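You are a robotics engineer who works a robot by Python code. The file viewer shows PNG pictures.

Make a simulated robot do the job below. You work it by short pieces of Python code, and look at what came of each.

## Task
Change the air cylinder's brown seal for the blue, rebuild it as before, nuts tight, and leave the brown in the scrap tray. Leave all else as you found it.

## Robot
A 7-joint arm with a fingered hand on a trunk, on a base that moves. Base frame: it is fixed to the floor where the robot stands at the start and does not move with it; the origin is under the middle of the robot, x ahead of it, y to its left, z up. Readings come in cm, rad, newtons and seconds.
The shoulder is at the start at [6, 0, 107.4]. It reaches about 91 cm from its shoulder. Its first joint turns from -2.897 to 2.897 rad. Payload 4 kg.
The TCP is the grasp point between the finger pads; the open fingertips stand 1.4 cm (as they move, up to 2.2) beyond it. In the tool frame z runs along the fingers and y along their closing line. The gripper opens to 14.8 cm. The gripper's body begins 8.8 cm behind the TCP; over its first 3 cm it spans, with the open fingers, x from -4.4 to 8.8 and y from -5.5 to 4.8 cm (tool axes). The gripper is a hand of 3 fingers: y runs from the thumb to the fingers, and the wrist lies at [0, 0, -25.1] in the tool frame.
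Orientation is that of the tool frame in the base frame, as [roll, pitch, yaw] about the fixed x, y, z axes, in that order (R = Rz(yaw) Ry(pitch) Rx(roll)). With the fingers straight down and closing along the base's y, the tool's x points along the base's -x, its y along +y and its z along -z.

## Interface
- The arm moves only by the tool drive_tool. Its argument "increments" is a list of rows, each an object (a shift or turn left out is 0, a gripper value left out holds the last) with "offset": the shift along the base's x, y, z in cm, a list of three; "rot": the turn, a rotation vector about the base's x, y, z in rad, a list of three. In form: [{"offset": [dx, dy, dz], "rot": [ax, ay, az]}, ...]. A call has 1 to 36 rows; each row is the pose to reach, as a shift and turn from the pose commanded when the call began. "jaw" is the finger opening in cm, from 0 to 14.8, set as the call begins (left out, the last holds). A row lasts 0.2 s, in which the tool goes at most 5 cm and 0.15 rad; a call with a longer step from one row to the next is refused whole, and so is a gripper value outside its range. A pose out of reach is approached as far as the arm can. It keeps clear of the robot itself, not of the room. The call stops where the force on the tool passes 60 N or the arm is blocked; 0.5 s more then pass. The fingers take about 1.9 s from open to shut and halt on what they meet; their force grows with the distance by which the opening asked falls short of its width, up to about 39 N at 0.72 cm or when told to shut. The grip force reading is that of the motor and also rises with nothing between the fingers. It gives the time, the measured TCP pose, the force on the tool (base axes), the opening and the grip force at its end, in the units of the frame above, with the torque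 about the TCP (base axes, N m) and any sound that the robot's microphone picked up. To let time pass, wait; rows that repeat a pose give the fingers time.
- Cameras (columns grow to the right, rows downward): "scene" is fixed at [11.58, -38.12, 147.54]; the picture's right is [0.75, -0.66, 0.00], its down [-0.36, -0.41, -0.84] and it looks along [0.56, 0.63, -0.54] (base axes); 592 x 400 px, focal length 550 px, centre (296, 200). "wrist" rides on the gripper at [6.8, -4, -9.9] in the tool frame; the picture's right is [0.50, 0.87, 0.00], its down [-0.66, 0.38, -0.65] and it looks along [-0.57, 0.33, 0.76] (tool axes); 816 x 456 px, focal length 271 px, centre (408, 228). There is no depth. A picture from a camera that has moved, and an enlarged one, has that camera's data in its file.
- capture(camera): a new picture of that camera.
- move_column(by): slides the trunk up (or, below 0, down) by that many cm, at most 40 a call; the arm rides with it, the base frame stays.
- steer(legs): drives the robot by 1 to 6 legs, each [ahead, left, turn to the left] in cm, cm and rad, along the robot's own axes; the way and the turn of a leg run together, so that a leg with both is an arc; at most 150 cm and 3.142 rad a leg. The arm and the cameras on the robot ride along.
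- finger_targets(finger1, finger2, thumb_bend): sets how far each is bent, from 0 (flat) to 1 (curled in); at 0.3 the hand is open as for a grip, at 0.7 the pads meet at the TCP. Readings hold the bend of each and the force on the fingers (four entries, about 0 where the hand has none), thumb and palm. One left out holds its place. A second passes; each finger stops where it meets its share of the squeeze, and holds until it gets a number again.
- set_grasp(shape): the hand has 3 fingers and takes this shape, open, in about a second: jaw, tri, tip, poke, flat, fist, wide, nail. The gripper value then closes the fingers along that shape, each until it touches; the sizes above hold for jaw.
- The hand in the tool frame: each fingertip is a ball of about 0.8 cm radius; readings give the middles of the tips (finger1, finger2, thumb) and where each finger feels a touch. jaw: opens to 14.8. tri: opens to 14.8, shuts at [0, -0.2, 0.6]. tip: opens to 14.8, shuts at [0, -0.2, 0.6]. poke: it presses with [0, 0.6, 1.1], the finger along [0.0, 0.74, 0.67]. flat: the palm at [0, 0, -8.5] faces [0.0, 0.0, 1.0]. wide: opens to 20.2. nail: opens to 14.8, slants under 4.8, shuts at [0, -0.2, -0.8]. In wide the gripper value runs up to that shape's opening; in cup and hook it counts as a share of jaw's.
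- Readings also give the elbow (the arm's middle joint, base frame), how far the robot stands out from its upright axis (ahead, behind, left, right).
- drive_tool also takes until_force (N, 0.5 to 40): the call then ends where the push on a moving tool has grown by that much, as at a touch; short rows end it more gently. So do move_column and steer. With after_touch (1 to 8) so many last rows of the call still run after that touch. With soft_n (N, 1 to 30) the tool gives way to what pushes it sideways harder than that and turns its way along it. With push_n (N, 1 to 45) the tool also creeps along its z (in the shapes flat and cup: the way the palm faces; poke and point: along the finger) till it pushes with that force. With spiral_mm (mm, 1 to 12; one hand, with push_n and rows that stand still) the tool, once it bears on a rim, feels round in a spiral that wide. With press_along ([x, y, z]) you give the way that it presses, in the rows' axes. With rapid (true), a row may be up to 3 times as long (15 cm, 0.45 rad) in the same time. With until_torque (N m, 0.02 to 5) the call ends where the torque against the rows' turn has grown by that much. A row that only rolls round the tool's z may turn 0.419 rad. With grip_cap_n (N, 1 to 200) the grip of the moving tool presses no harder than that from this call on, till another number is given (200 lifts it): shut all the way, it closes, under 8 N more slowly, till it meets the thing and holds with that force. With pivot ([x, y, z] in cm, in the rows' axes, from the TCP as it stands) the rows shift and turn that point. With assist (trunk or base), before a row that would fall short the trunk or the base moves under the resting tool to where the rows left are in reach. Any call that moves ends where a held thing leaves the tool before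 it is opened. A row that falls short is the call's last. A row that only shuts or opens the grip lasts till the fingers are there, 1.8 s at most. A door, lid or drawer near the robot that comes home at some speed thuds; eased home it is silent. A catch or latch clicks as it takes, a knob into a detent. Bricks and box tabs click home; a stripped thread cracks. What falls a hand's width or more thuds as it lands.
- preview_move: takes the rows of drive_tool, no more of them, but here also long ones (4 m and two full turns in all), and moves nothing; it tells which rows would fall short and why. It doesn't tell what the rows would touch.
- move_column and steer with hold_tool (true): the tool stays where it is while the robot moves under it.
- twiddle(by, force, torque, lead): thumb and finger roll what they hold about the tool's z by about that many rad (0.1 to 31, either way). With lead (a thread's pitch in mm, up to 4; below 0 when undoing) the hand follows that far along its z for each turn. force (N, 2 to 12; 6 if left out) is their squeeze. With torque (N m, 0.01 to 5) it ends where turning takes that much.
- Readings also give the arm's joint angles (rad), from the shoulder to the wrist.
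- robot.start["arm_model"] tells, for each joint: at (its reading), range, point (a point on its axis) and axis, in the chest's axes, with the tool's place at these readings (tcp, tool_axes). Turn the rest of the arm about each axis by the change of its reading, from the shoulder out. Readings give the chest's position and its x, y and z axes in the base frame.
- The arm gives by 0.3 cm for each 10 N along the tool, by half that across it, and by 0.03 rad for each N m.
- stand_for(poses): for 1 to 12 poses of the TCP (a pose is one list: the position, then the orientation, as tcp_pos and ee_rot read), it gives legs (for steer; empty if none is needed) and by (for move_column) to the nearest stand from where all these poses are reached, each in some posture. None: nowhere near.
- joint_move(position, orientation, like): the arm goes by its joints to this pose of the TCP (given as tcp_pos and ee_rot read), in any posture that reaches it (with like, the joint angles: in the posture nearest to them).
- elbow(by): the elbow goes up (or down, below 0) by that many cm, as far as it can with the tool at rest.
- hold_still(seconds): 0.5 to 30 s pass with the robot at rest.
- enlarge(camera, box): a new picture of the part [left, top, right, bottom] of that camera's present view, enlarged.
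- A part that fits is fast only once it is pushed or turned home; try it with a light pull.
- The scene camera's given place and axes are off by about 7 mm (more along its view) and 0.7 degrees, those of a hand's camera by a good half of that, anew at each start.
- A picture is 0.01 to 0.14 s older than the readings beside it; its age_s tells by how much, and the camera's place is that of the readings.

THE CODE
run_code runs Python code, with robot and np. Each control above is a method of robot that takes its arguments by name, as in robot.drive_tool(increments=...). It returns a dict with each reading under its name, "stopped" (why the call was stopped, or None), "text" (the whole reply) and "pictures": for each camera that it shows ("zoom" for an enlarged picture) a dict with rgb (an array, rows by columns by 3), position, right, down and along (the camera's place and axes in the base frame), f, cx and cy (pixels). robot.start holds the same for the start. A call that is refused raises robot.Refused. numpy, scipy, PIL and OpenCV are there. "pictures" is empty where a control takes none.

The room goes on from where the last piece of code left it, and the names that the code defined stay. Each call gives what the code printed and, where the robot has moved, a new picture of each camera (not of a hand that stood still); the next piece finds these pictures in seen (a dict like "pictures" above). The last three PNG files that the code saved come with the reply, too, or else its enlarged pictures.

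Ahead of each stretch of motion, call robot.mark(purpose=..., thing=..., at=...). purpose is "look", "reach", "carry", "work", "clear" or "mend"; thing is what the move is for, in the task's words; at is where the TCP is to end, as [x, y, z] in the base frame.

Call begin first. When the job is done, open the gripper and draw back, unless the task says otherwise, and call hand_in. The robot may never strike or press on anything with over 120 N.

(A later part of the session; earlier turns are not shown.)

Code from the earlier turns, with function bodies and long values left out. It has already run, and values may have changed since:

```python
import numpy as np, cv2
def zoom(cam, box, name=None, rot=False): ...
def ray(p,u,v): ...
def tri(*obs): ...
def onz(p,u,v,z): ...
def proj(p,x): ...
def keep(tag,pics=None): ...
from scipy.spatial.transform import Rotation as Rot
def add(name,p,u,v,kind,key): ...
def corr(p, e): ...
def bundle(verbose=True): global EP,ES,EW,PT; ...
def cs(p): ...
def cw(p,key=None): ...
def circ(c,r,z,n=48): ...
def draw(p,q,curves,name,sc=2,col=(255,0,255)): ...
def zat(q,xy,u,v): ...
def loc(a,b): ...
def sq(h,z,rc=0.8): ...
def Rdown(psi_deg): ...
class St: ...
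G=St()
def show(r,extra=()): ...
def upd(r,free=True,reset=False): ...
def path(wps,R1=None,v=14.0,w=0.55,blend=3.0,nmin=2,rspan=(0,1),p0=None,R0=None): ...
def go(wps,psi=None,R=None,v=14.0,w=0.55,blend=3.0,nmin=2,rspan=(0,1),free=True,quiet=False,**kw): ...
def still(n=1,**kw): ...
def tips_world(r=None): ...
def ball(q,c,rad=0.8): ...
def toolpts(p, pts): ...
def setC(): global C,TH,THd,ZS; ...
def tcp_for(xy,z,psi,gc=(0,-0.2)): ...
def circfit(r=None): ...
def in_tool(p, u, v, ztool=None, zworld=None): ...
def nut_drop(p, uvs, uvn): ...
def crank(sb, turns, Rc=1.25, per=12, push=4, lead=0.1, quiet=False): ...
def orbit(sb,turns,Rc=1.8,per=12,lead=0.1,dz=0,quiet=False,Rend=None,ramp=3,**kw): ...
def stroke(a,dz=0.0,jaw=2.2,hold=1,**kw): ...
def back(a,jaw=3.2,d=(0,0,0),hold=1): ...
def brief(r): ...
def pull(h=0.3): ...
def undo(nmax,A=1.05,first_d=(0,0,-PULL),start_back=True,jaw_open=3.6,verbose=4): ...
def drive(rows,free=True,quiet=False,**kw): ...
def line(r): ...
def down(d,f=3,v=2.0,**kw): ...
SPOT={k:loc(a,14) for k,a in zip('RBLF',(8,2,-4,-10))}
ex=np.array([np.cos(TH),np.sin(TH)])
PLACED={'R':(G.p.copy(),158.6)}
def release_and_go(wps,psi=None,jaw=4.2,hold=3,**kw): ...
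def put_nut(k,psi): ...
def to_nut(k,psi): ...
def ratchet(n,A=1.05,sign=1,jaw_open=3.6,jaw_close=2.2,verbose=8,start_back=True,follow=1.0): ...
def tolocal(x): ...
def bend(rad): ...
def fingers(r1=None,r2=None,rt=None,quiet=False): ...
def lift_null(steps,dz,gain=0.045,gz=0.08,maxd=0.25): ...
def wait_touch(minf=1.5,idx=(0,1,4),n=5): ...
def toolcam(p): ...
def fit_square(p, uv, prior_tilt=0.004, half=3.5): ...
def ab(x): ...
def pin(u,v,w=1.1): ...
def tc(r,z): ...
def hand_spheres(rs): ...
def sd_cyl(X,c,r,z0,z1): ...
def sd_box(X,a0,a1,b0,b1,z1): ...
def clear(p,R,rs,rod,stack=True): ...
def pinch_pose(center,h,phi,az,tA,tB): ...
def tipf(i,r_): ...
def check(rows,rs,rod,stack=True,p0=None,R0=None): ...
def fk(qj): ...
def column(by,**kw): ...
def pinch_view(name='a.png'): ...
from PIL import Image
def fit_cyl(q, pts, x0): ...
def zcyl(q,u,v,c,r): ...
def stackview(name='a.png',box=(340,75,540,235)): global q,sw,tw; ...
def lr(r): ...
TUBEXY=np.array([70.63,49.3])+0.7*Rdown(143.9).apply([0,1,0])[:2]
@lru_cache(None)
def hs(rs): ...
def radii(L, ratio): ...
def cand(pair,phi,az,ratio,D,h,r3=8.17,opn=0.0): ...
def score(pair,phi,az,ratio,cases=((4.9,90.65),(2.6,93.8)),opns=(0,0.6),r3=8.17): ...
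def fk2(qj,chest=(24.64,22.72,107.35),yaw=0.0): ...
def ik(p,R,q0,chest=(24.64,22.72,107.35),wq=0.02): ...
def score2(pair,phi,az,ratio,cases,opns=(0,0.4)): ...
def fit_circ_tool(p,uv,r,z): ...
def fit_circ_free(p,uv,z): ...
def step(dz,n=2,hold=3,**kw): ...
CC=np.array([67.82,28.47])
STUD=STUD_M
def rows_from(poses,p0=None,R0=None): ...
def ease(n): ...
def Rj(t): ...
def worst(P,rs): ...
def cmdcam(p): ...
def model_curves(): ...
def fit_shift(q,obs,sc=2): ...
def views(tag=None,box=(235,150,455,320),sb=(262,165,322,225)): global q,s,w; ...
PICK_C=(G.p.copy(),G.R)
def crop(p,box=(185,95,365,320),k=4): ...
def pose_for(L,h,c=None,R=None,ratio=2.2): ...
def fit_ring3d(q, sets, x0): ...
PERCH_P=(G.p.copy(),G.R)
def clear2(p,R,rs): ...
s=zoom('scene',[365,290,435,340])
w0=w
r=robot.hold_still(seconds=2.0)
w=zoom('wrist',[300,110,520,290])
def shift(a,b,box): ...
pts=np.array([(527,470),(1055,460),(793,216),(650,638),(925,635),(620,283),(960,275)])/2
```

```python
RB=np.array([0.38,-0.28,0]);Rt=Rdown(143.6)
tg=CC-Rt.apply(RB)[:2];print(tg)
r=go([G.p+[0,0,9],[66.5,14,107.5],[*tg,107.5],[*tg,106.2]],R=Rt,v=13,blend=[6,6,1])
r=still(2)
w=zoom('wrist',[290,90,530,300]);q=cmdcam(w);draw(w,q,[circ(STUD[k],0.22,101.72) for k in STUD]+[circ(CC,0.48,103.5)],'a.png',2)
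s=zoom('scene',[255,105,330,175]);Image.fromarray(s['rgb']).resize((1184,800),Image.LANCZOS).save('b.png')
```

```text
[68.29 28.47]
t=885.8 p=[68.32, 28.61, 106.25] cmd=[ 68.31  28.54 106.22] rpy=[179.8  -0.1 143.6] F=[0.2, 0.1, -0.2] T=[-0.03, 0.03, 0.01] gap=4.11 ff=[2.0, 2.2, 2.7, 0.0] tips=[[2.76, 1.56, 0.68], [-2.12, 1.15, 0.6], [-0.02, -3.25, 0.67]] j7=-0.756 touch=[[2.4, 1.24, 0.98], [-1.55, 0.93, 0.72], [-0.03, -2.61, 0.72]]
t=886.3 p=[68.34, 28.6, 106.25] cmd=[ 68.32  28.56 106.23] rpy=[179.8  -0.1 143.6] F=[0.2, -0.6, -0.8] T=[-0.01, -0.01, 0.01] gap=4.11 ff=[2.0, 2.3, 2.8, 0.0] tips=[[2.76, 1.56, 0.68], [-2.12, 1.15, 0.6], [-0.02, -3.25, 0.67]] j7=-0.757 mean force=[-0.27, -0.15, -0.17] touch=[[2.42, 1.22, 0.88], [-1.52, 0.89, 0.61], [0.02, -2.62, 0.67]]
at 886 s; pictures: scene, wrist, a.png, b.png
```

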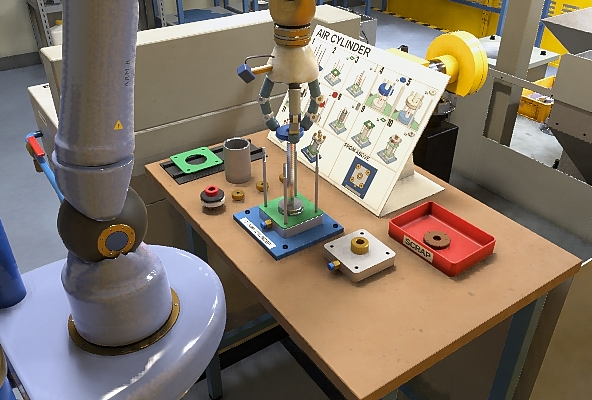

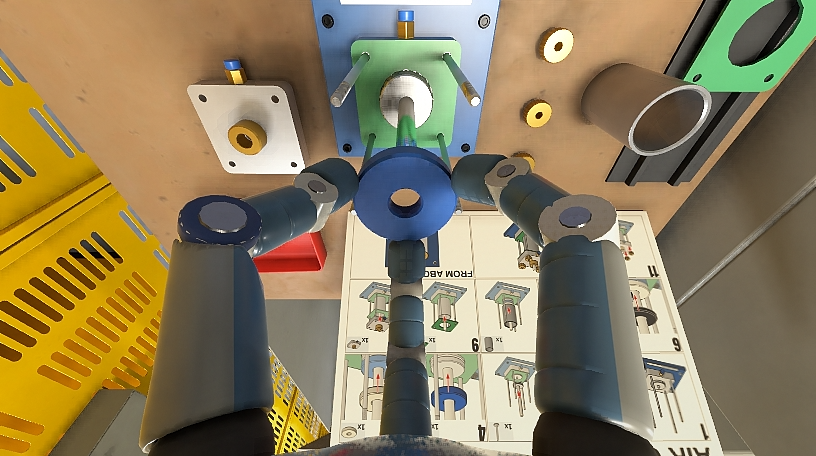

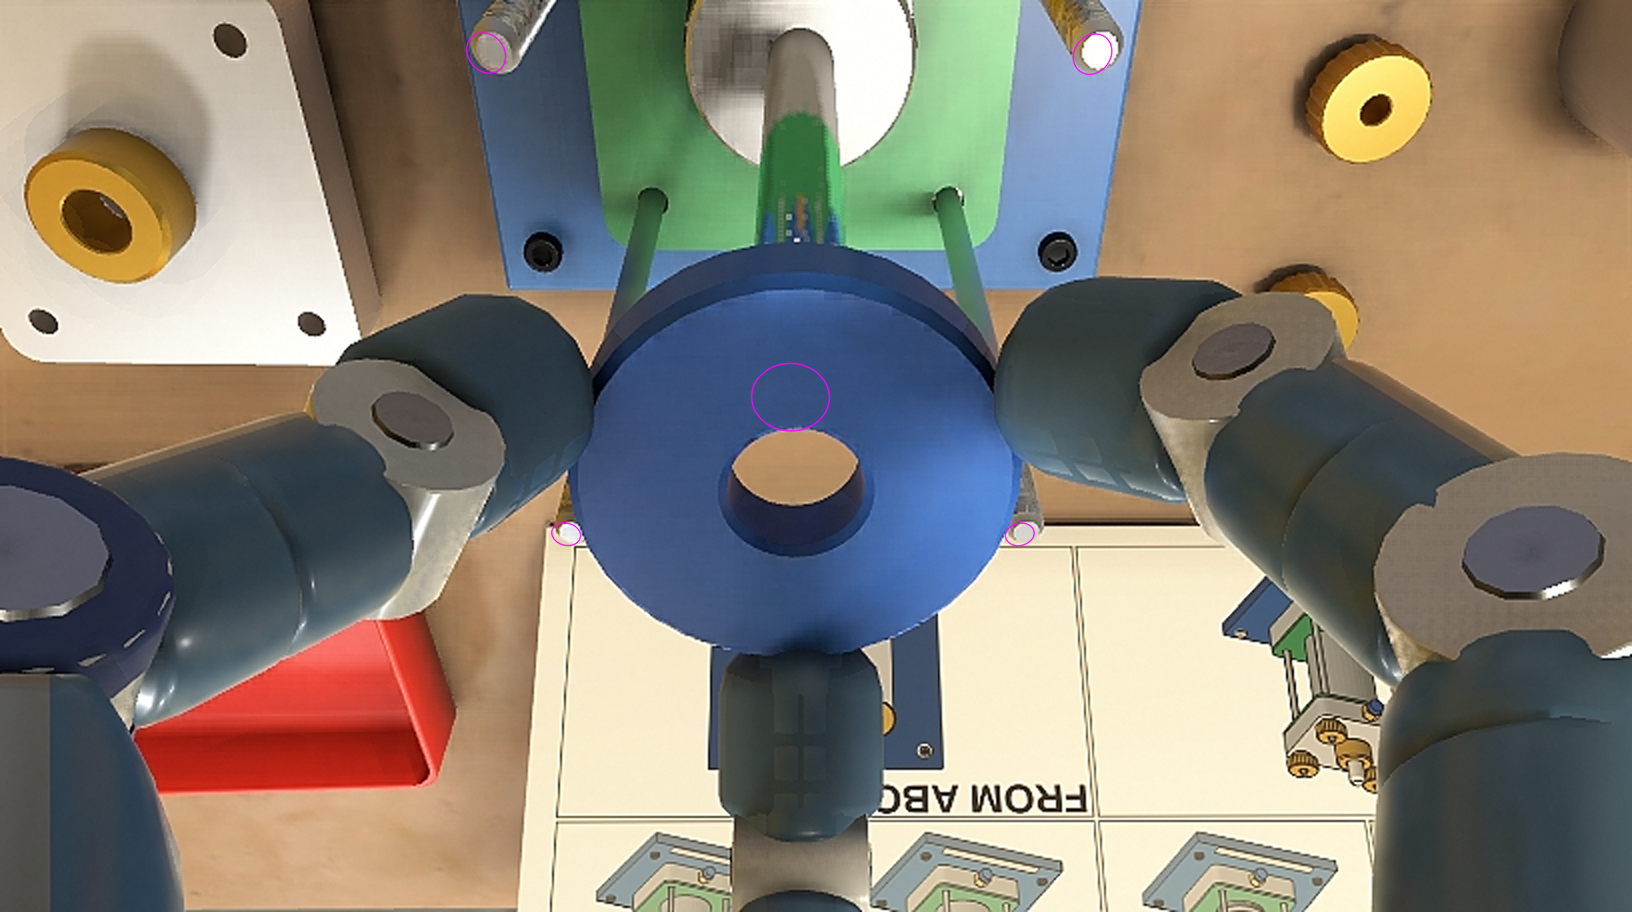

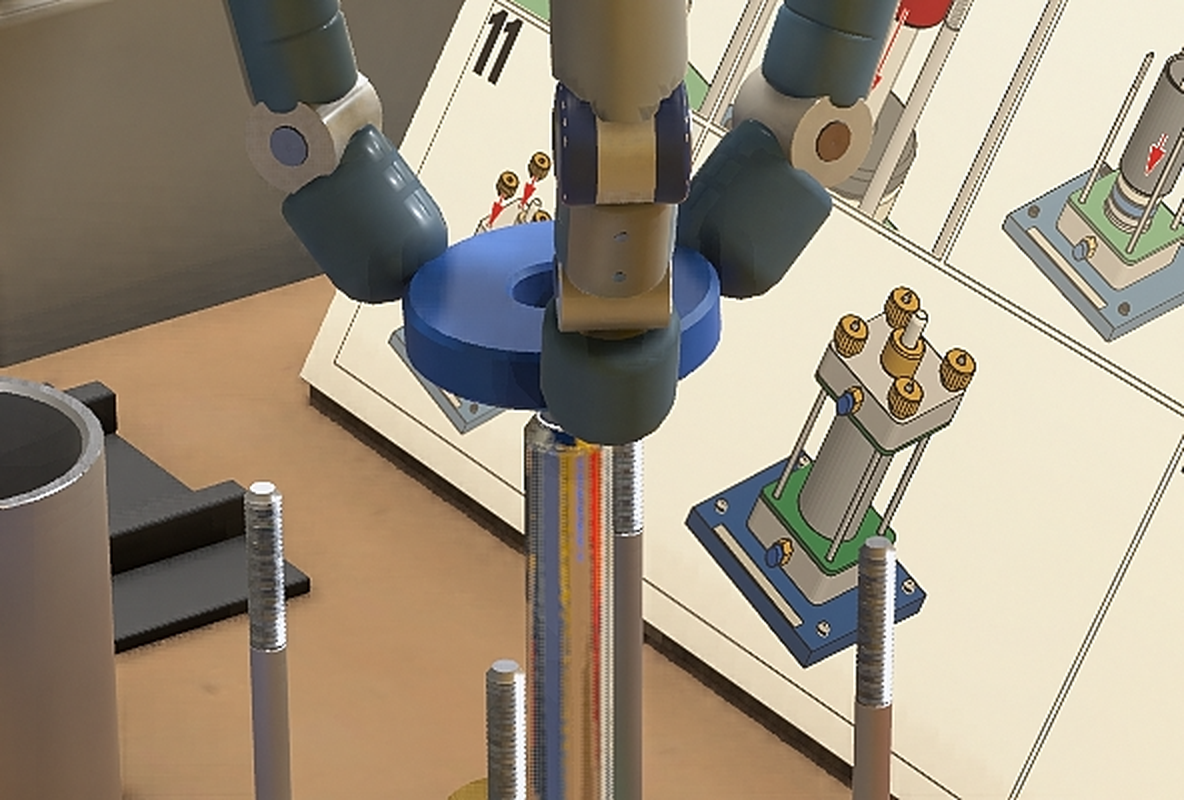

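```python
views()
```

```text
at 886 s; pictures: a.png, b.png
```

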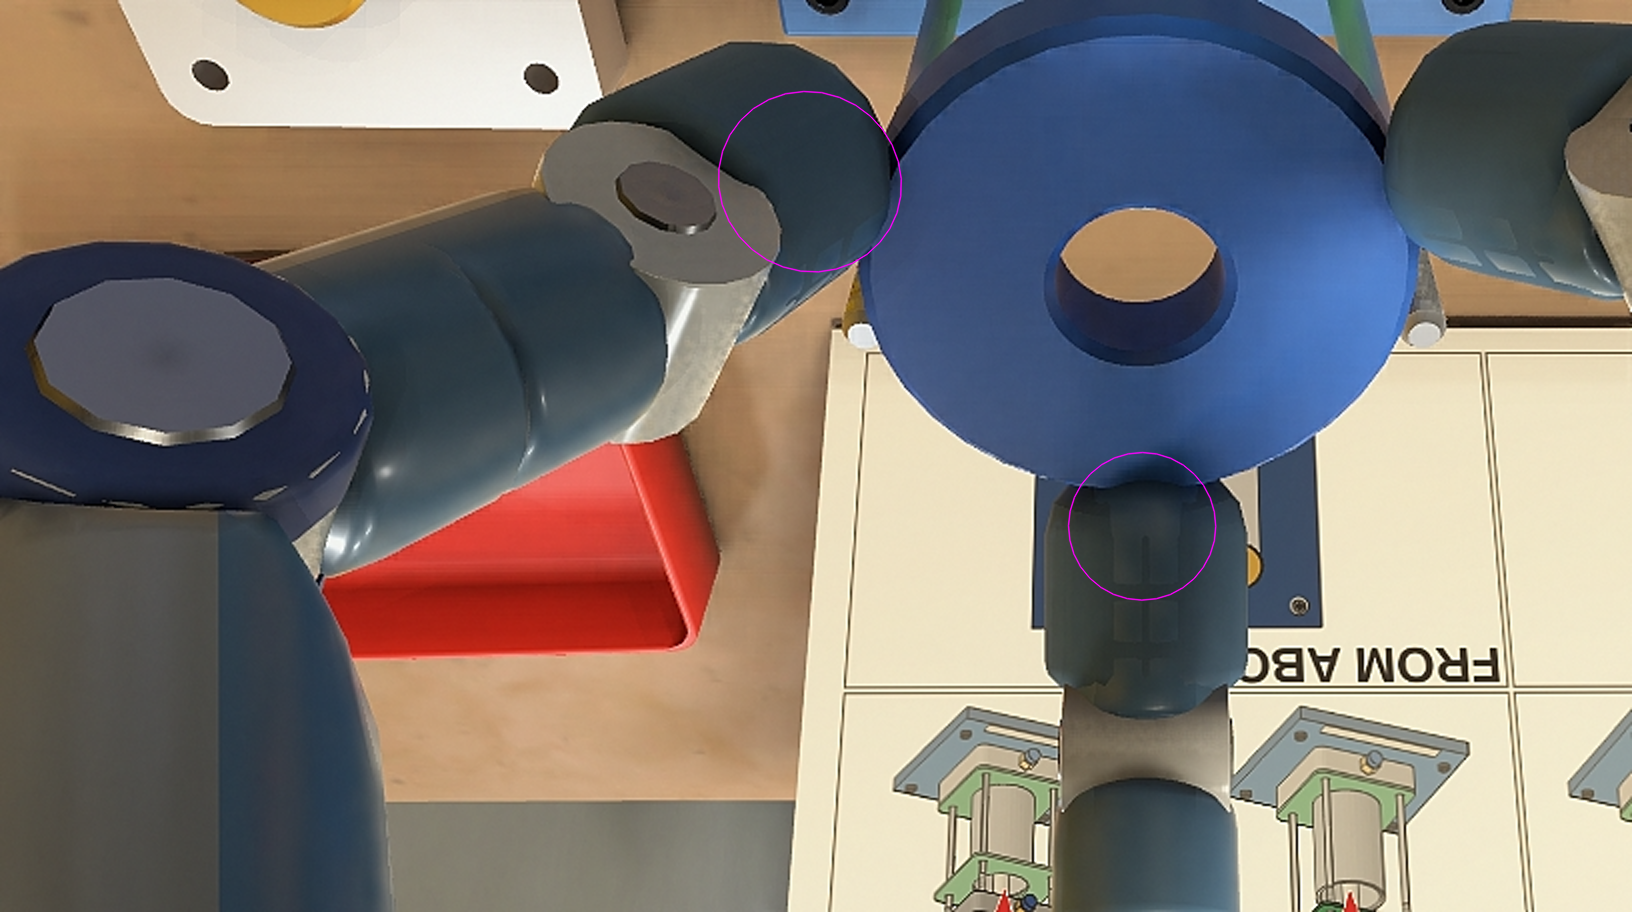

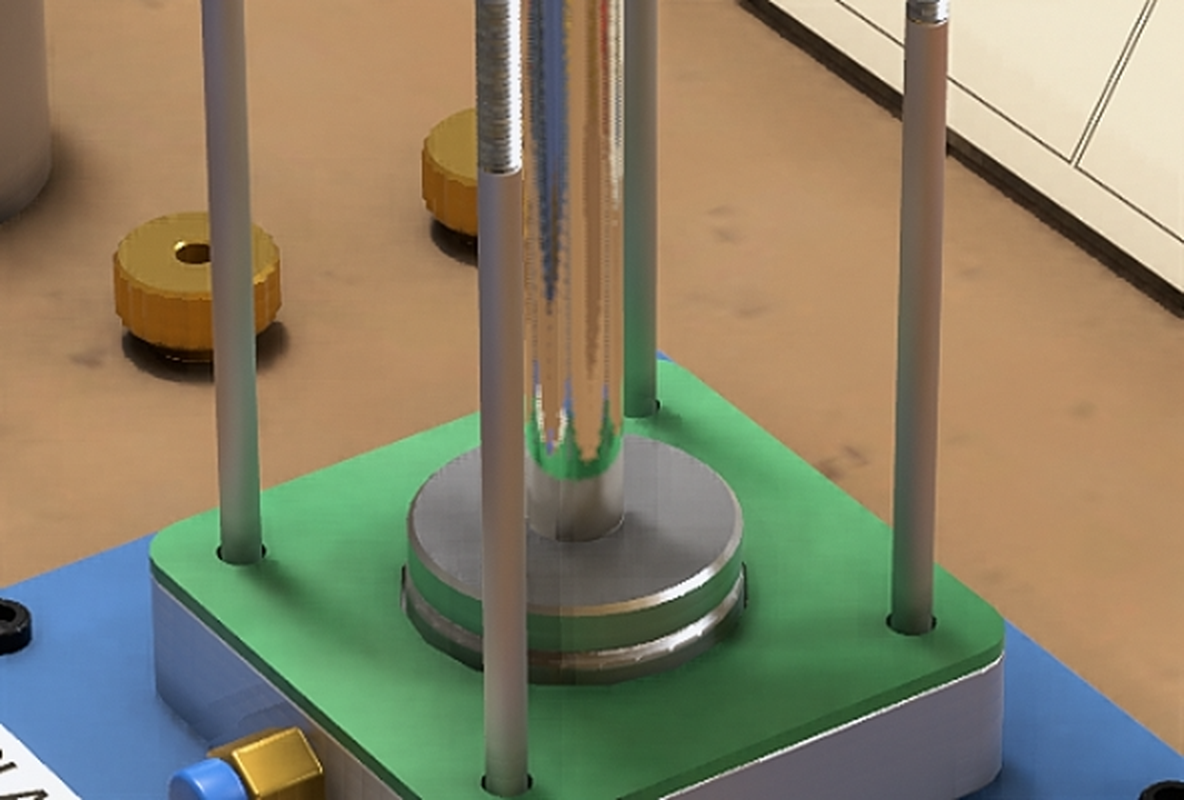

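```python
robot.mark(purpose='carry',thing='blue seal',at=[68.3,28.5,95.4])
r=drive([dict(offset=[-0.01*(i+1)/8,-0.06*min(1,(i+1)/2),-3.0*(i+1)/8]) for i in range(8)],until_force=2.5,free=False)
w=zoom('wrist',[290,90,530,300],'a.png')
s=zoom('scene',[255,100,345,170]);Image.fromarray(s['rgb']).save('b.png')
```

```text
t=888.3 p=[68.23, 28.56, 103.27] cmd=[ 68.31  28.5  103.23] rpy=[179.8  -0.2 143.6] F=[0.5, 0.3, 0.3] T=[0.02, -0.02, 0.0] gap=4.11 ff=[2.1, 2.6, 2.5, 0.0] tips=[[2.76, 1.56, 0.68], [-2.12, 1.15, 0.6], [-0.02, -3.25, 0.67]] j7=-0.75 touch=[[2.4, 1.19, 0.9], [-1.57, 0.89, 0.67], [-0.07, -2.69, 0.69]]
at 888 s; pictures: scene, wrist, a.png, b.png
```

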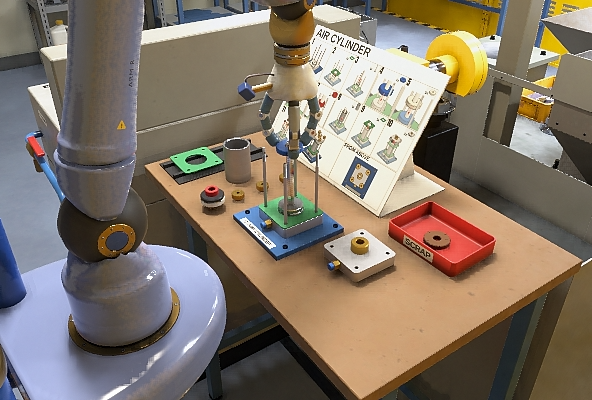

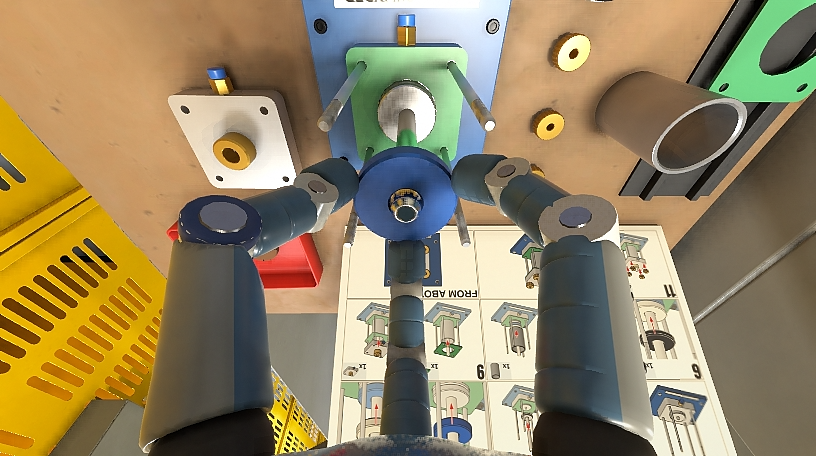

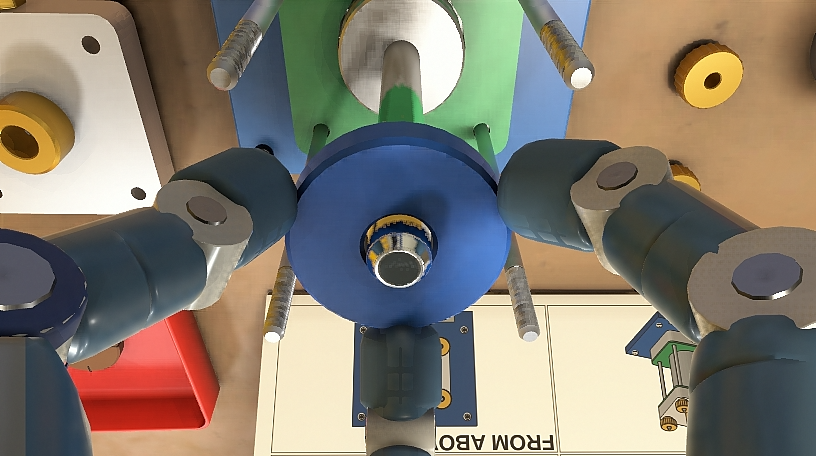

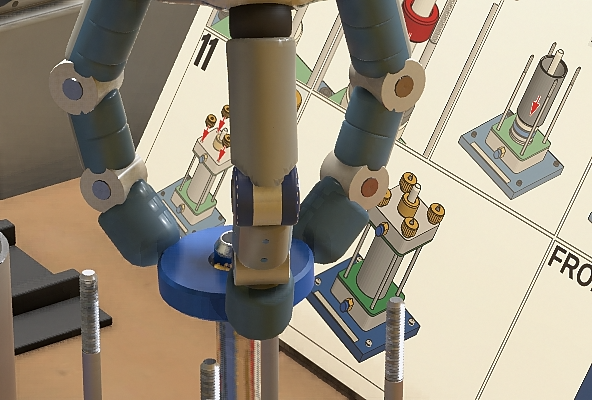

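```python
for z in (101,99,97,95.4):
    print(z,{k:v for k,v in clear2(np.array([68.31,28.5,z]),G.R,(3.2,2.43,3.25)).items() if v[0]<2}, {k:v for k,v in clear2(np.array([68.31,28.5,z]),G.R,(3.6,2.85,3.6)).items() if v[0]<2})
r=down(G.p[2]-95.45,3.0,v=2.5,free=False)
w=zoom('wrist',[290,90,530,300],'a.png')
s=zoom('scene',[245,130,345,230]);Image.fromarray(s['rgb']).save('b.png')
```

```text
101 {'rod': (1.41, 'f1l2'), 'ties': (0.44, 'f2l1')} {'rod': (1.81, 'f2l2'), 'ties': (0.42, 'f2l2')}
99 {'rod': (1.41, 'f1l2'), 'ties': (0.22, 'f2l1')} {'rod': (1.81, 'f2l2'), 'ties': (0.23, 'f2l1')}
97 {'rod': (1.41, 'f1l2'), 'ties': (0.22, 'f2l1')} {'rod': (1.81, 'f2l2'), 'ties': (0.23, 'f2l1')}
95.4 {'rod': (0.45, 'palm'), 'ties': (0.22, 'f2l1')} {'rod': (0.45, 'palm'), 'ties': (0.23, 'f2l1')}
t=892.0 p=[68.17, 28.28, 95.46] cmd=[68.31 28.5  95.45] rpy=[179.7  -0.1 143.6] F=[1.5, 1.2, 0.0] T=[0.05, 0.01, 0.0] gap=4.11 ff=[2.5, 3.0, 1.7, 0.0] tips=[[2.81, 1.61, 0.65], [-2.12, 1.15, 0.6], [-0.02, -3.33, 0.64]] j7=-0.717 touch=[[2.42, 1.28, 0.85], [-1.68, 0.89, 0.65], [-0.04, -2.57, 0.7]]
at 892 s; pictures: scene, wrist, a.png, b.png
```

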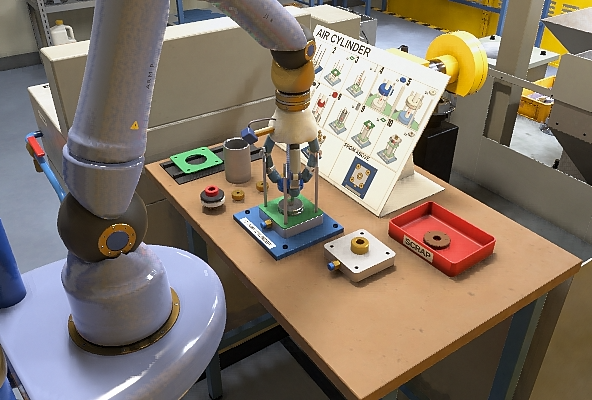

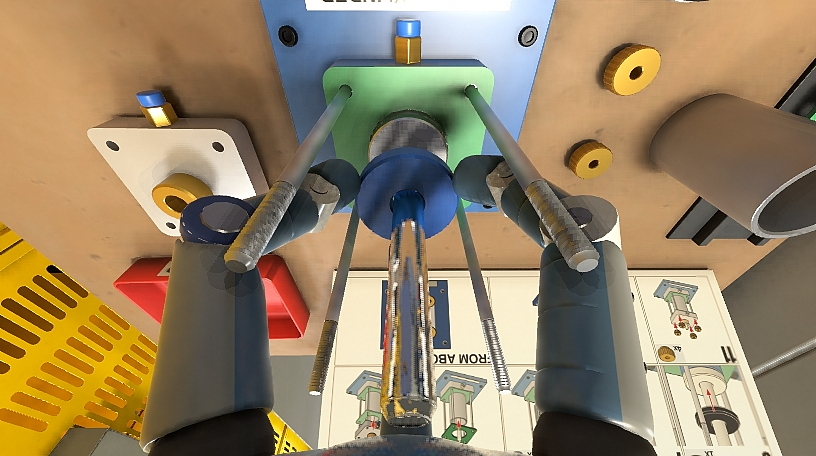

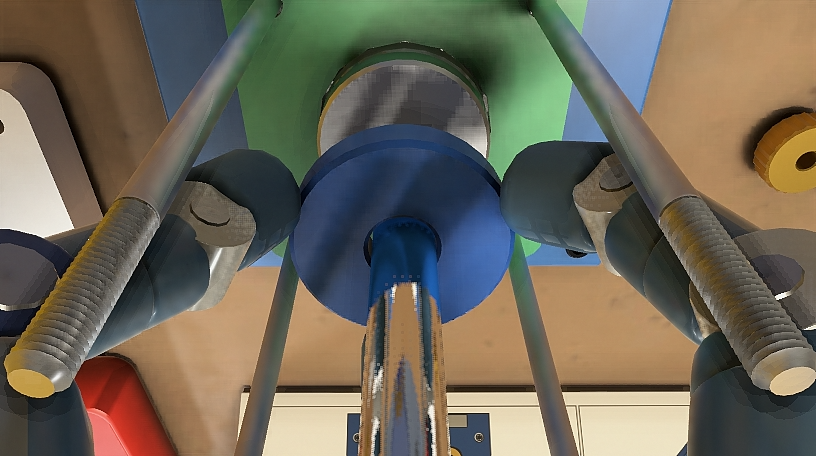

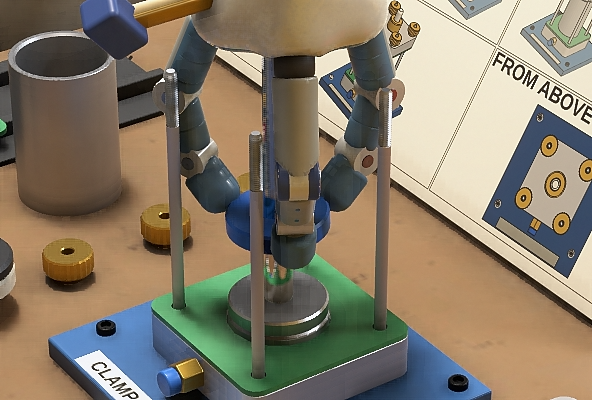

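```python
robot.mark(purpose='clear',thing='blue seal',at=[68.35,28.55,106.5])
r=drive([dict(offset=[0.08,0.1,0])]*2,free=False)
r=fingers(3.65,2.9,3.7)
w=zoom('wrist',[290,50,530,260],'a.png')
s=zoom('scene',[262,165,327,232]);Image.fromarray(s['rgb']).save('b.png')
```

```text
t=892.9 p=[68.47, 28.46, 95.35] cmd=[68.39 28.6  95.45] rpy=[179.8  -0.1 143.6] F=[0.4, -2.4, -0.1] T=[-0.03, 0.03, 0.03] gap=4.07 ff=[0.1, 0.7, 1.0, 0.1] tips=[[2.76, 1.61, 0.61], [-2.12, 1.29, 0.66], [-0.01, -3.14, 0.72]] j7=-0.714 touch=[None, [-1.59, 0.99, 0.81], [0.05, -2.57, 0.75]]
t=893.9 p=[68.46, 28.5, 95.34] cmd=[68.39 28.6  95.45] rpy=[179.7  -0.1 143.6] F=[-0.1, 0.2, -0.1] T=[0.01, -0.01, 0.02] gap=5.03 ff=[0.0, 0.1, 0.0, 0.1] tips=[[3.28, 1.91, 0.65], [-2.68, 1.48, 0.61], [0.01, -3.82, 0.62]] j7=-0.712 mean force=[0.28, -0.75, -0.12] 0.0 [0.54, 0.58, 0.54]
at 894 s; pictures: scene, wrist, a.png, b.png
```

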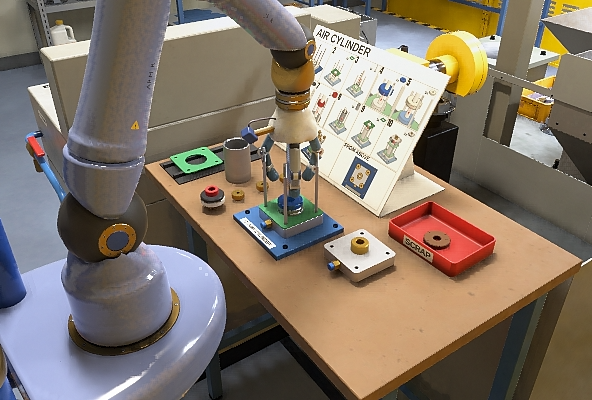

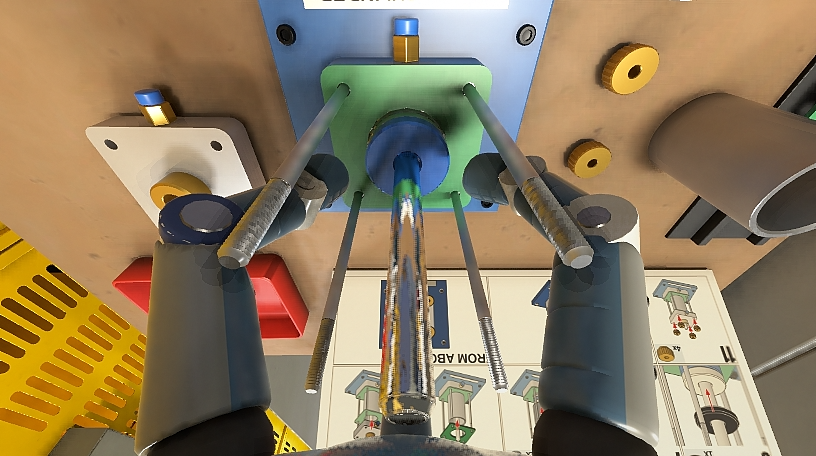

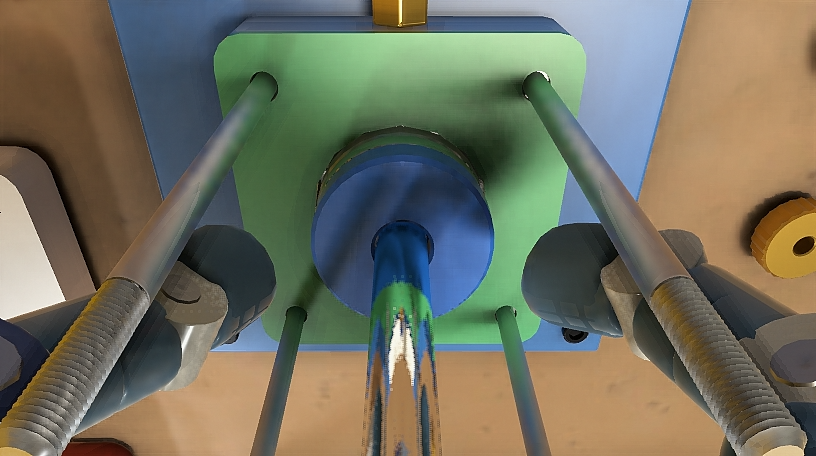

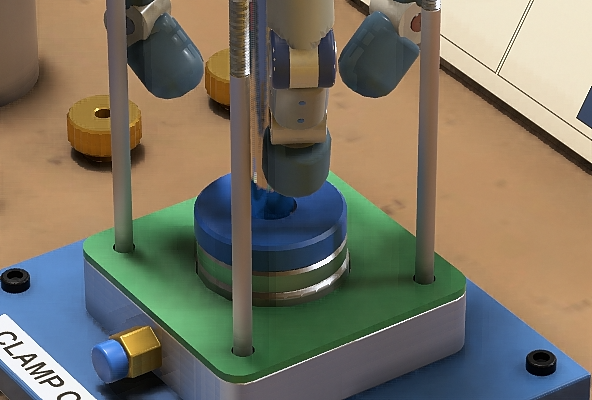

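```python
s=zoom('scene',[185,172,245,218]);Image.fromarray(s['rgb']).resize((1184,800),Image.LANCZOS).save('a.png');print(s['rgb'].shape)
qs=cs(s)
draw(s,qs,[circ([59.8,43.66],2.35,86.8),circ([59.8,43.66],2.35,87.8),circ([59.8,43.66],2.35,88.6),circ([59.8,43.66],1.3,89.8),circ([59.8,43.66],0.8,89.8)],'b.png',2)
print(PERCH_P,PICK_C,PLACED,SPOT)
```

```text
(400, 592, 3)
(array([58.6 , 42.73, 88.45]), Rotation.from_matrix(array([[ 0.5 , -0.66,  0.57],
                            [-0.13, -0.7 , -0.7 ],
                            [ 0.86,  0.27, -0.44]]))) (array([66.77, 27.63, 93.14]), Rotation.from_matrix(array([[ 0.5 , -0.66,  0.57],
                            [-0.13, -0.7 , -0.7 ],
                            [ 0.86,  0.27, -0.44]]))) {'R': (array([77.41, 41.42, 86.89]), 158.6), 'B': (array([71.46, 42.13, 86.54]), 128.6), 'L': (array([65.5 , 42.82, 86.54]), 118.6), 'F': (array([59.52, 43.49, 86.57]), 143.6)} {'R': array([77.41, 41.43]), 'B': array([71.45, 42.12]), 'L': array([65.49, 42.8 ]), 'F': array([59.53, 43.49])}
at 894 s; pictures: a.png, b.png
```

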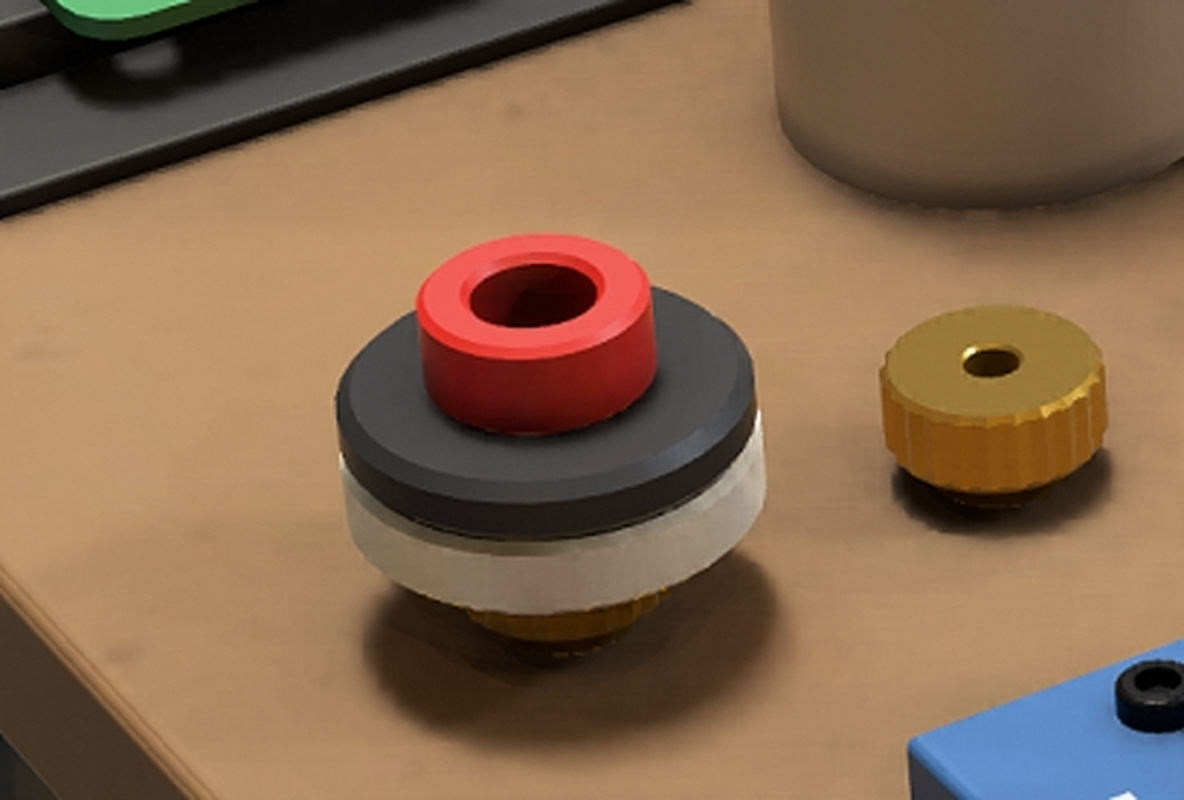

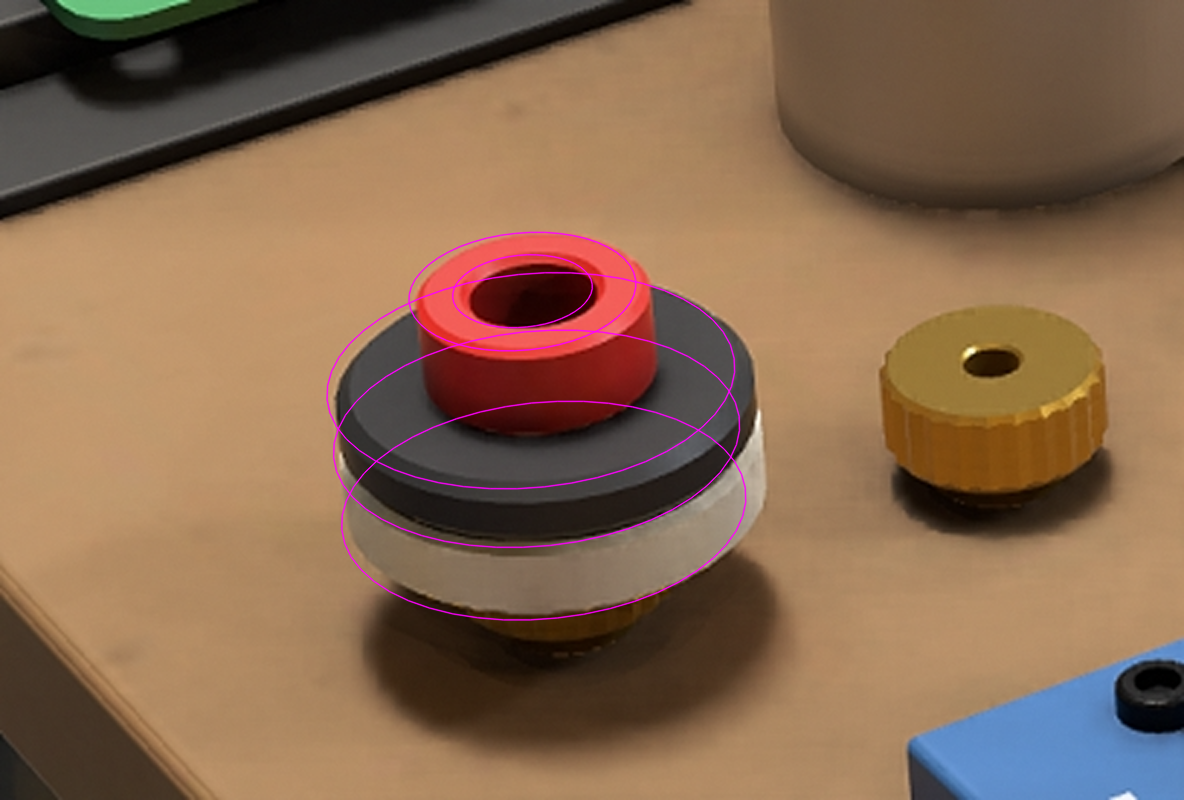

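```python
STK=np.array([59.88,43.63])
nl=onz(qs,992/2,362/2,86.8);print('nut L',nl)
def nutclear(p,R,rs,c,top=86.8,rad=1.3):
    P,Rr,N=hs(tuple(np.round(rs,2)));X=p+R.apply(P)
    dr=np.linalg.norm(X[:,:2]-c,axis=1)-rad;dz=X[:,2]-top
    d=np.where((dr>0)&(dz>0),np.hypot(dr,dz),np.maximum(dr,dz))-Rr;j=d.argmin();return round(float(d[j]),2),N[j]
for psi in (113.6,128.6,143.6,158.6,173.6):
    R=Rdown(psi);p=np.r_[STK-R.apply([0.42,-0.25,0])[:2],87.8]
    print(psi,p,nutclear(p,R,(3.95,3.2,3.95),nl[:2]),nutclear(p,R,(3.95,3.2,3.95),TUBEXY,93.7,2.9),{k:v for k,v in clear2(p,R,(3.95,3.2,3.95)).items() if v[0]<3})
```

```text
nut L [65.66 42.84 86.8 ]
113.6 [60.28 43.35 87.8 ] (1.03, np.str_('f1l2')) (5.81, np.str_('palm')) {'table': (1.15, 'f0l2'), 'plate': (2.83, 'f1l2'), 'nuts': (0.95, 'f1l2')}
128.6 [60.34 43.46 87.8 ] (0.32, np.str_('f1l2')) (5.72, np.str_('palm')) {'table': (1.15, 'f0l2'), 'nuts': (0.23, 'f1l2')}
143.6 [60.37 43.58 87.8 ] (0.1, np.str_('f1l2')) (4.51, np.str_('f1l0')) {'table': (1.15, 'f0l2'), 'plate': (2.35, 'f2l2'), 'nuts': (0.03, 'f1l2')}
158.6 [60.36 43.71 87.8 ] (0.43, np.str_('f1l2')) (3.3, np.str_('f1l0')) {'table': (1.15, 'f0l2'), 'plate': (1.52, 'f2l2'), 'nuts': (0.39, 'f1l2')}
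173.6 [60.33 43.83 87.8 ] (1.2, np.str_('f1l2')) (2.64, np.str_('f1l0')) {'table': (1.15, 'f0l2'), 'plate': (1.1, 'f2l2'), 'tube': (2.64, 'f1l0'), 'nuts': (1.2, 'f1l2')}
at 894 s; pictures: none, as the robot has not moved
```

```python
R=Rdown(168.6);pk=np.r_[STK-R.apply([0.42,-0.25,0])[:2],87.8]
robot.mark(purpose='reach',thing='cream ring, black ring and red sleeve',at=[float(x) for x in pk])
p=G.p.copy()
wps=[[p[0],p[1],107.5],[pk[0],pk[1],106.0],[pk[0],pk[1],92.0]]
rows=path(wps,R,v=12,blend=[2.2,6],rspan=(0.36,0.85))
poses=[(G.p+np.array(x['offset']),Rot.from_rotvec(x['rot'])*G.R) for x in rows]
print(len(rows),worst(poses,(3.8,3.06,3.8)),worst(poses[8:],(3.8,3.06,3.8)))
for P_,R_ in poses: print(P_,{k:v for k,v in clear2(P_,R_,(3.8,3.06,3.8)).items() if v[0]<1.5})
```

```text
17 {'rod': (1.55, 'palm'), 'ties': (0.23, 'f2l1')} {}
[68.39 28.6  96.54] {'ties': (0.23, 'f2l1')}
[68.39 28.6  98.11] {'ties': (0.23, 'f2l1')}
[ 68.39  28.6  100.1 ] {'ties': (0.23, 'f2l1')}
[ 68.39  28.6  102.44] {'ties': (0.93, 'f2l2')}
[ 68.39  28.6  105.07] {}
[ 67.76  29.78 107.27] {}
[ 66.36  32.44 107.12] {}
[ 64.91  35.17 106.85] {}
[ 63.44  37.94 106.58] {}
[ 62.02  40.63 105.99] {}
[ 60.9   42.73 104.23] {}
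[ 60.41  43.67 101.61] {}
[60.34 43.79 98.99] {}
[60.34 43.79 96.65] {}
[60.34 43.79 94.66] {}
[60.34 43.79 93.09] {}
[60.34 43.79 92.  ] {}
at 894 s; pictures: none, as the robot has not moved
```

```python
r=drive(rows)
w=zoom('wrist',[300,70,520,250]);q=cmdcam(w)
draw(w,q,[circ(STK,2.45,86.8),circ(STK,2.45,87.6),circ(STK,2.2,88.6),circ(STK,1.3,89.7),circ(STK,0.8,89.7)],'a.png',2)
```

```text
t=897.8 p=[60.47, 43.53, 92.05] cmd=[60.37 43.73 92.01] rpy=[179.6   0.1 168.7] F=[0.4, -0.5, 0.4] T=[-0.01, 0.01, -0.01] gap=5.05 ff=[0.1, 0.0, 0.0, 0.0] tips=[[3.28, 1.91, 0.65], [-2.68, 1.48, 0.61], [0.01, -3.82, 0.62]] j7=-0.607
at 898 s; pictures: scene, wrist, a.png
```

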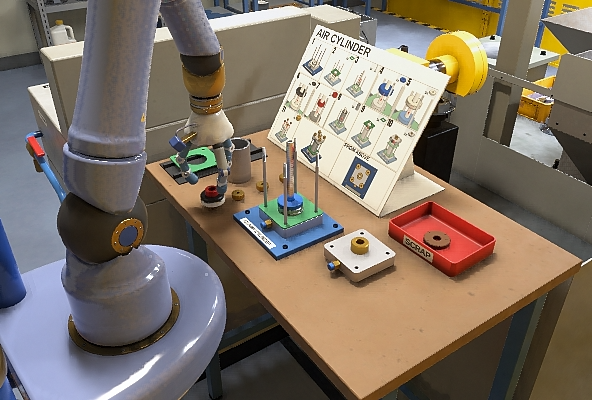

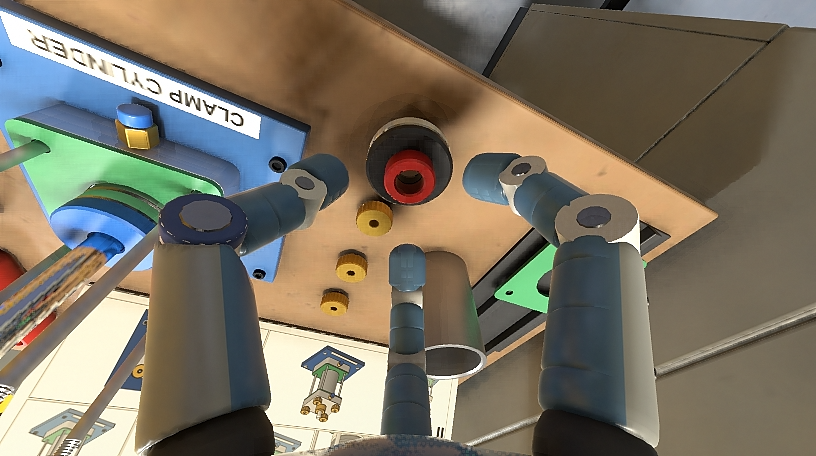

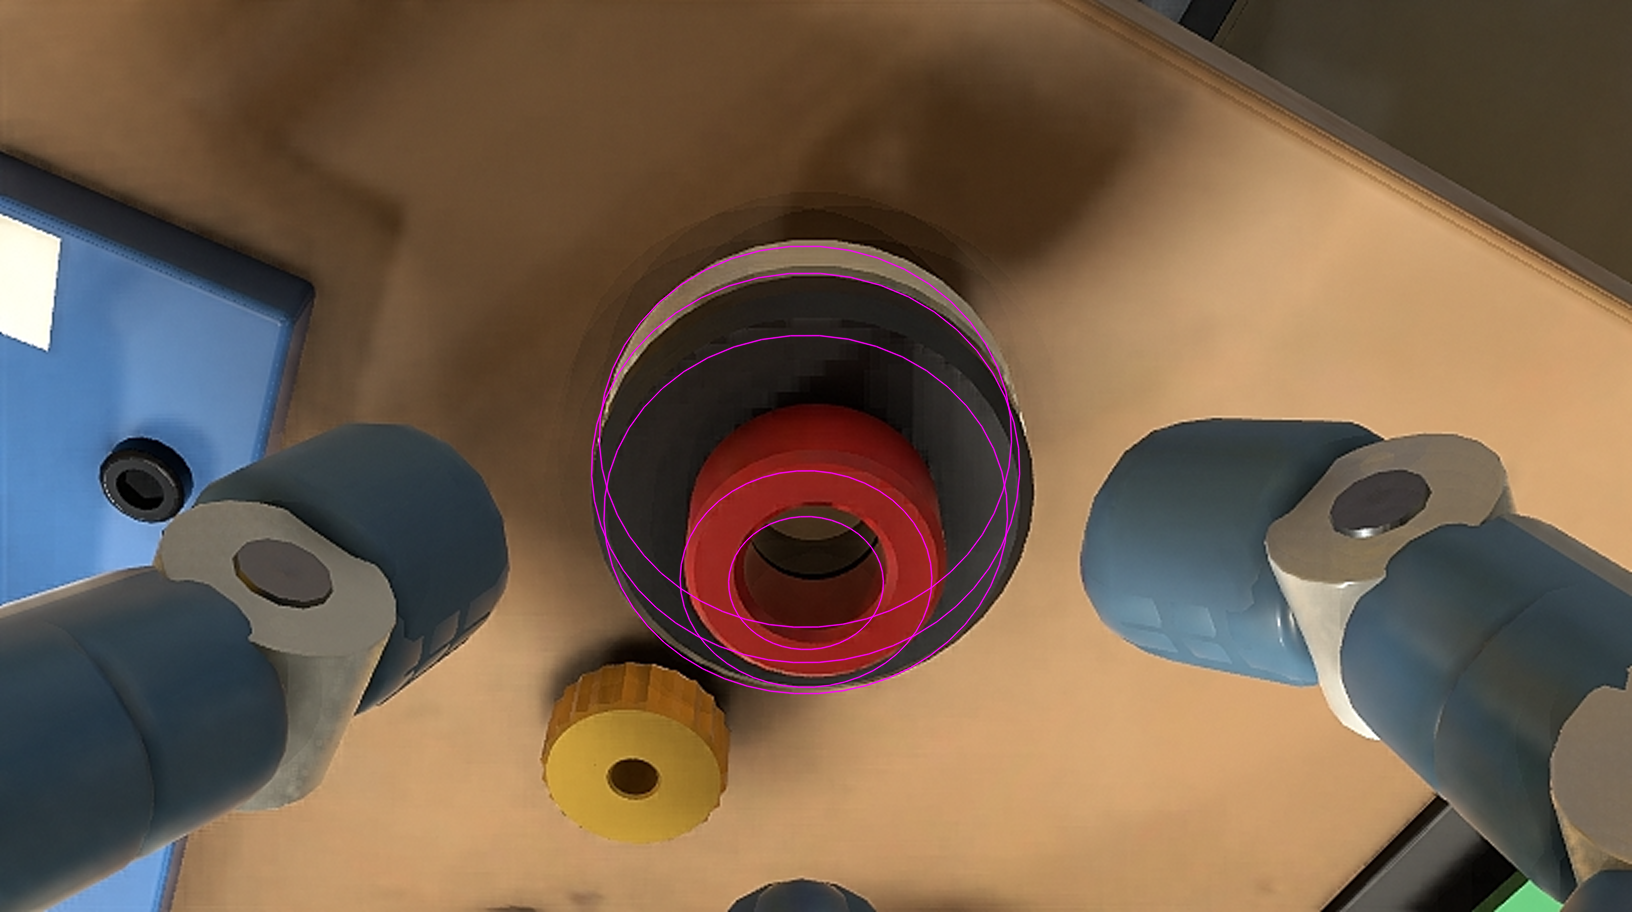

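```python
c_red=onz(q,816/2,568/2,89.7);print(c_red)
pts=[(815,240),(700,276),(640,340),(930,280),(990,350),(1015,410)]
X=np.array([onz(q,u/2,v/2,86.8)[:2] for u,v in pts[:5]])
from scipy.optimize import least_squares
res=least_squares(lambda c:np.linalg.norm(X-c,axis=1)-2.45,STK);print(res.x,res.fun)
STK2=0.5*(res.x+c_red[:2])
pk=np.r_[STK2-G.R.apply([0.42,-0.25,0])[:2],87.75];print(pk)
r=go([[pk[0],pk[1],90.5],pk],v=4,blend=0.7,until_force=3,free=True)
w=zoom('wrist',[290,90,530,300]);q=cmdcam(w)
draw(w,q,[circ(STK2,2.45,86.8),circ(STK2,1.3,89.7),circ(STK2,0.8,89.7)],'a.png',2)
s=zoom('scene',[185,172,245,218]);Image.fromarray(s['rgb']).resize((1184,800),Image.LANCZOS).save('b.png')
```

```text
[59.65 43.67 89.7 ]
[59.86 43.7 ] [ 0.06  0.   -0.06 -0.   -0.05]
[60.22 43.85 87.75]
t=900.0 p=[59.92, 43.82, 87.57] cmd=[60.16 43.84 87.71] rpy=[179.6   0.1 168.7] F=[0.1, 0.0, 0.4] T=[0.0, -0.02, 0.0] gap=5.05 ff=[0.1, 0.0, 0.1, 0.0] tips=[[3.28, 1.91, 0.65], [-2.68, 1.48, 0.61], [0.01, -3.82, 0.62]] j7=-0.52
at 900 s; pictures: scene, wrist, a.png, b.png
```

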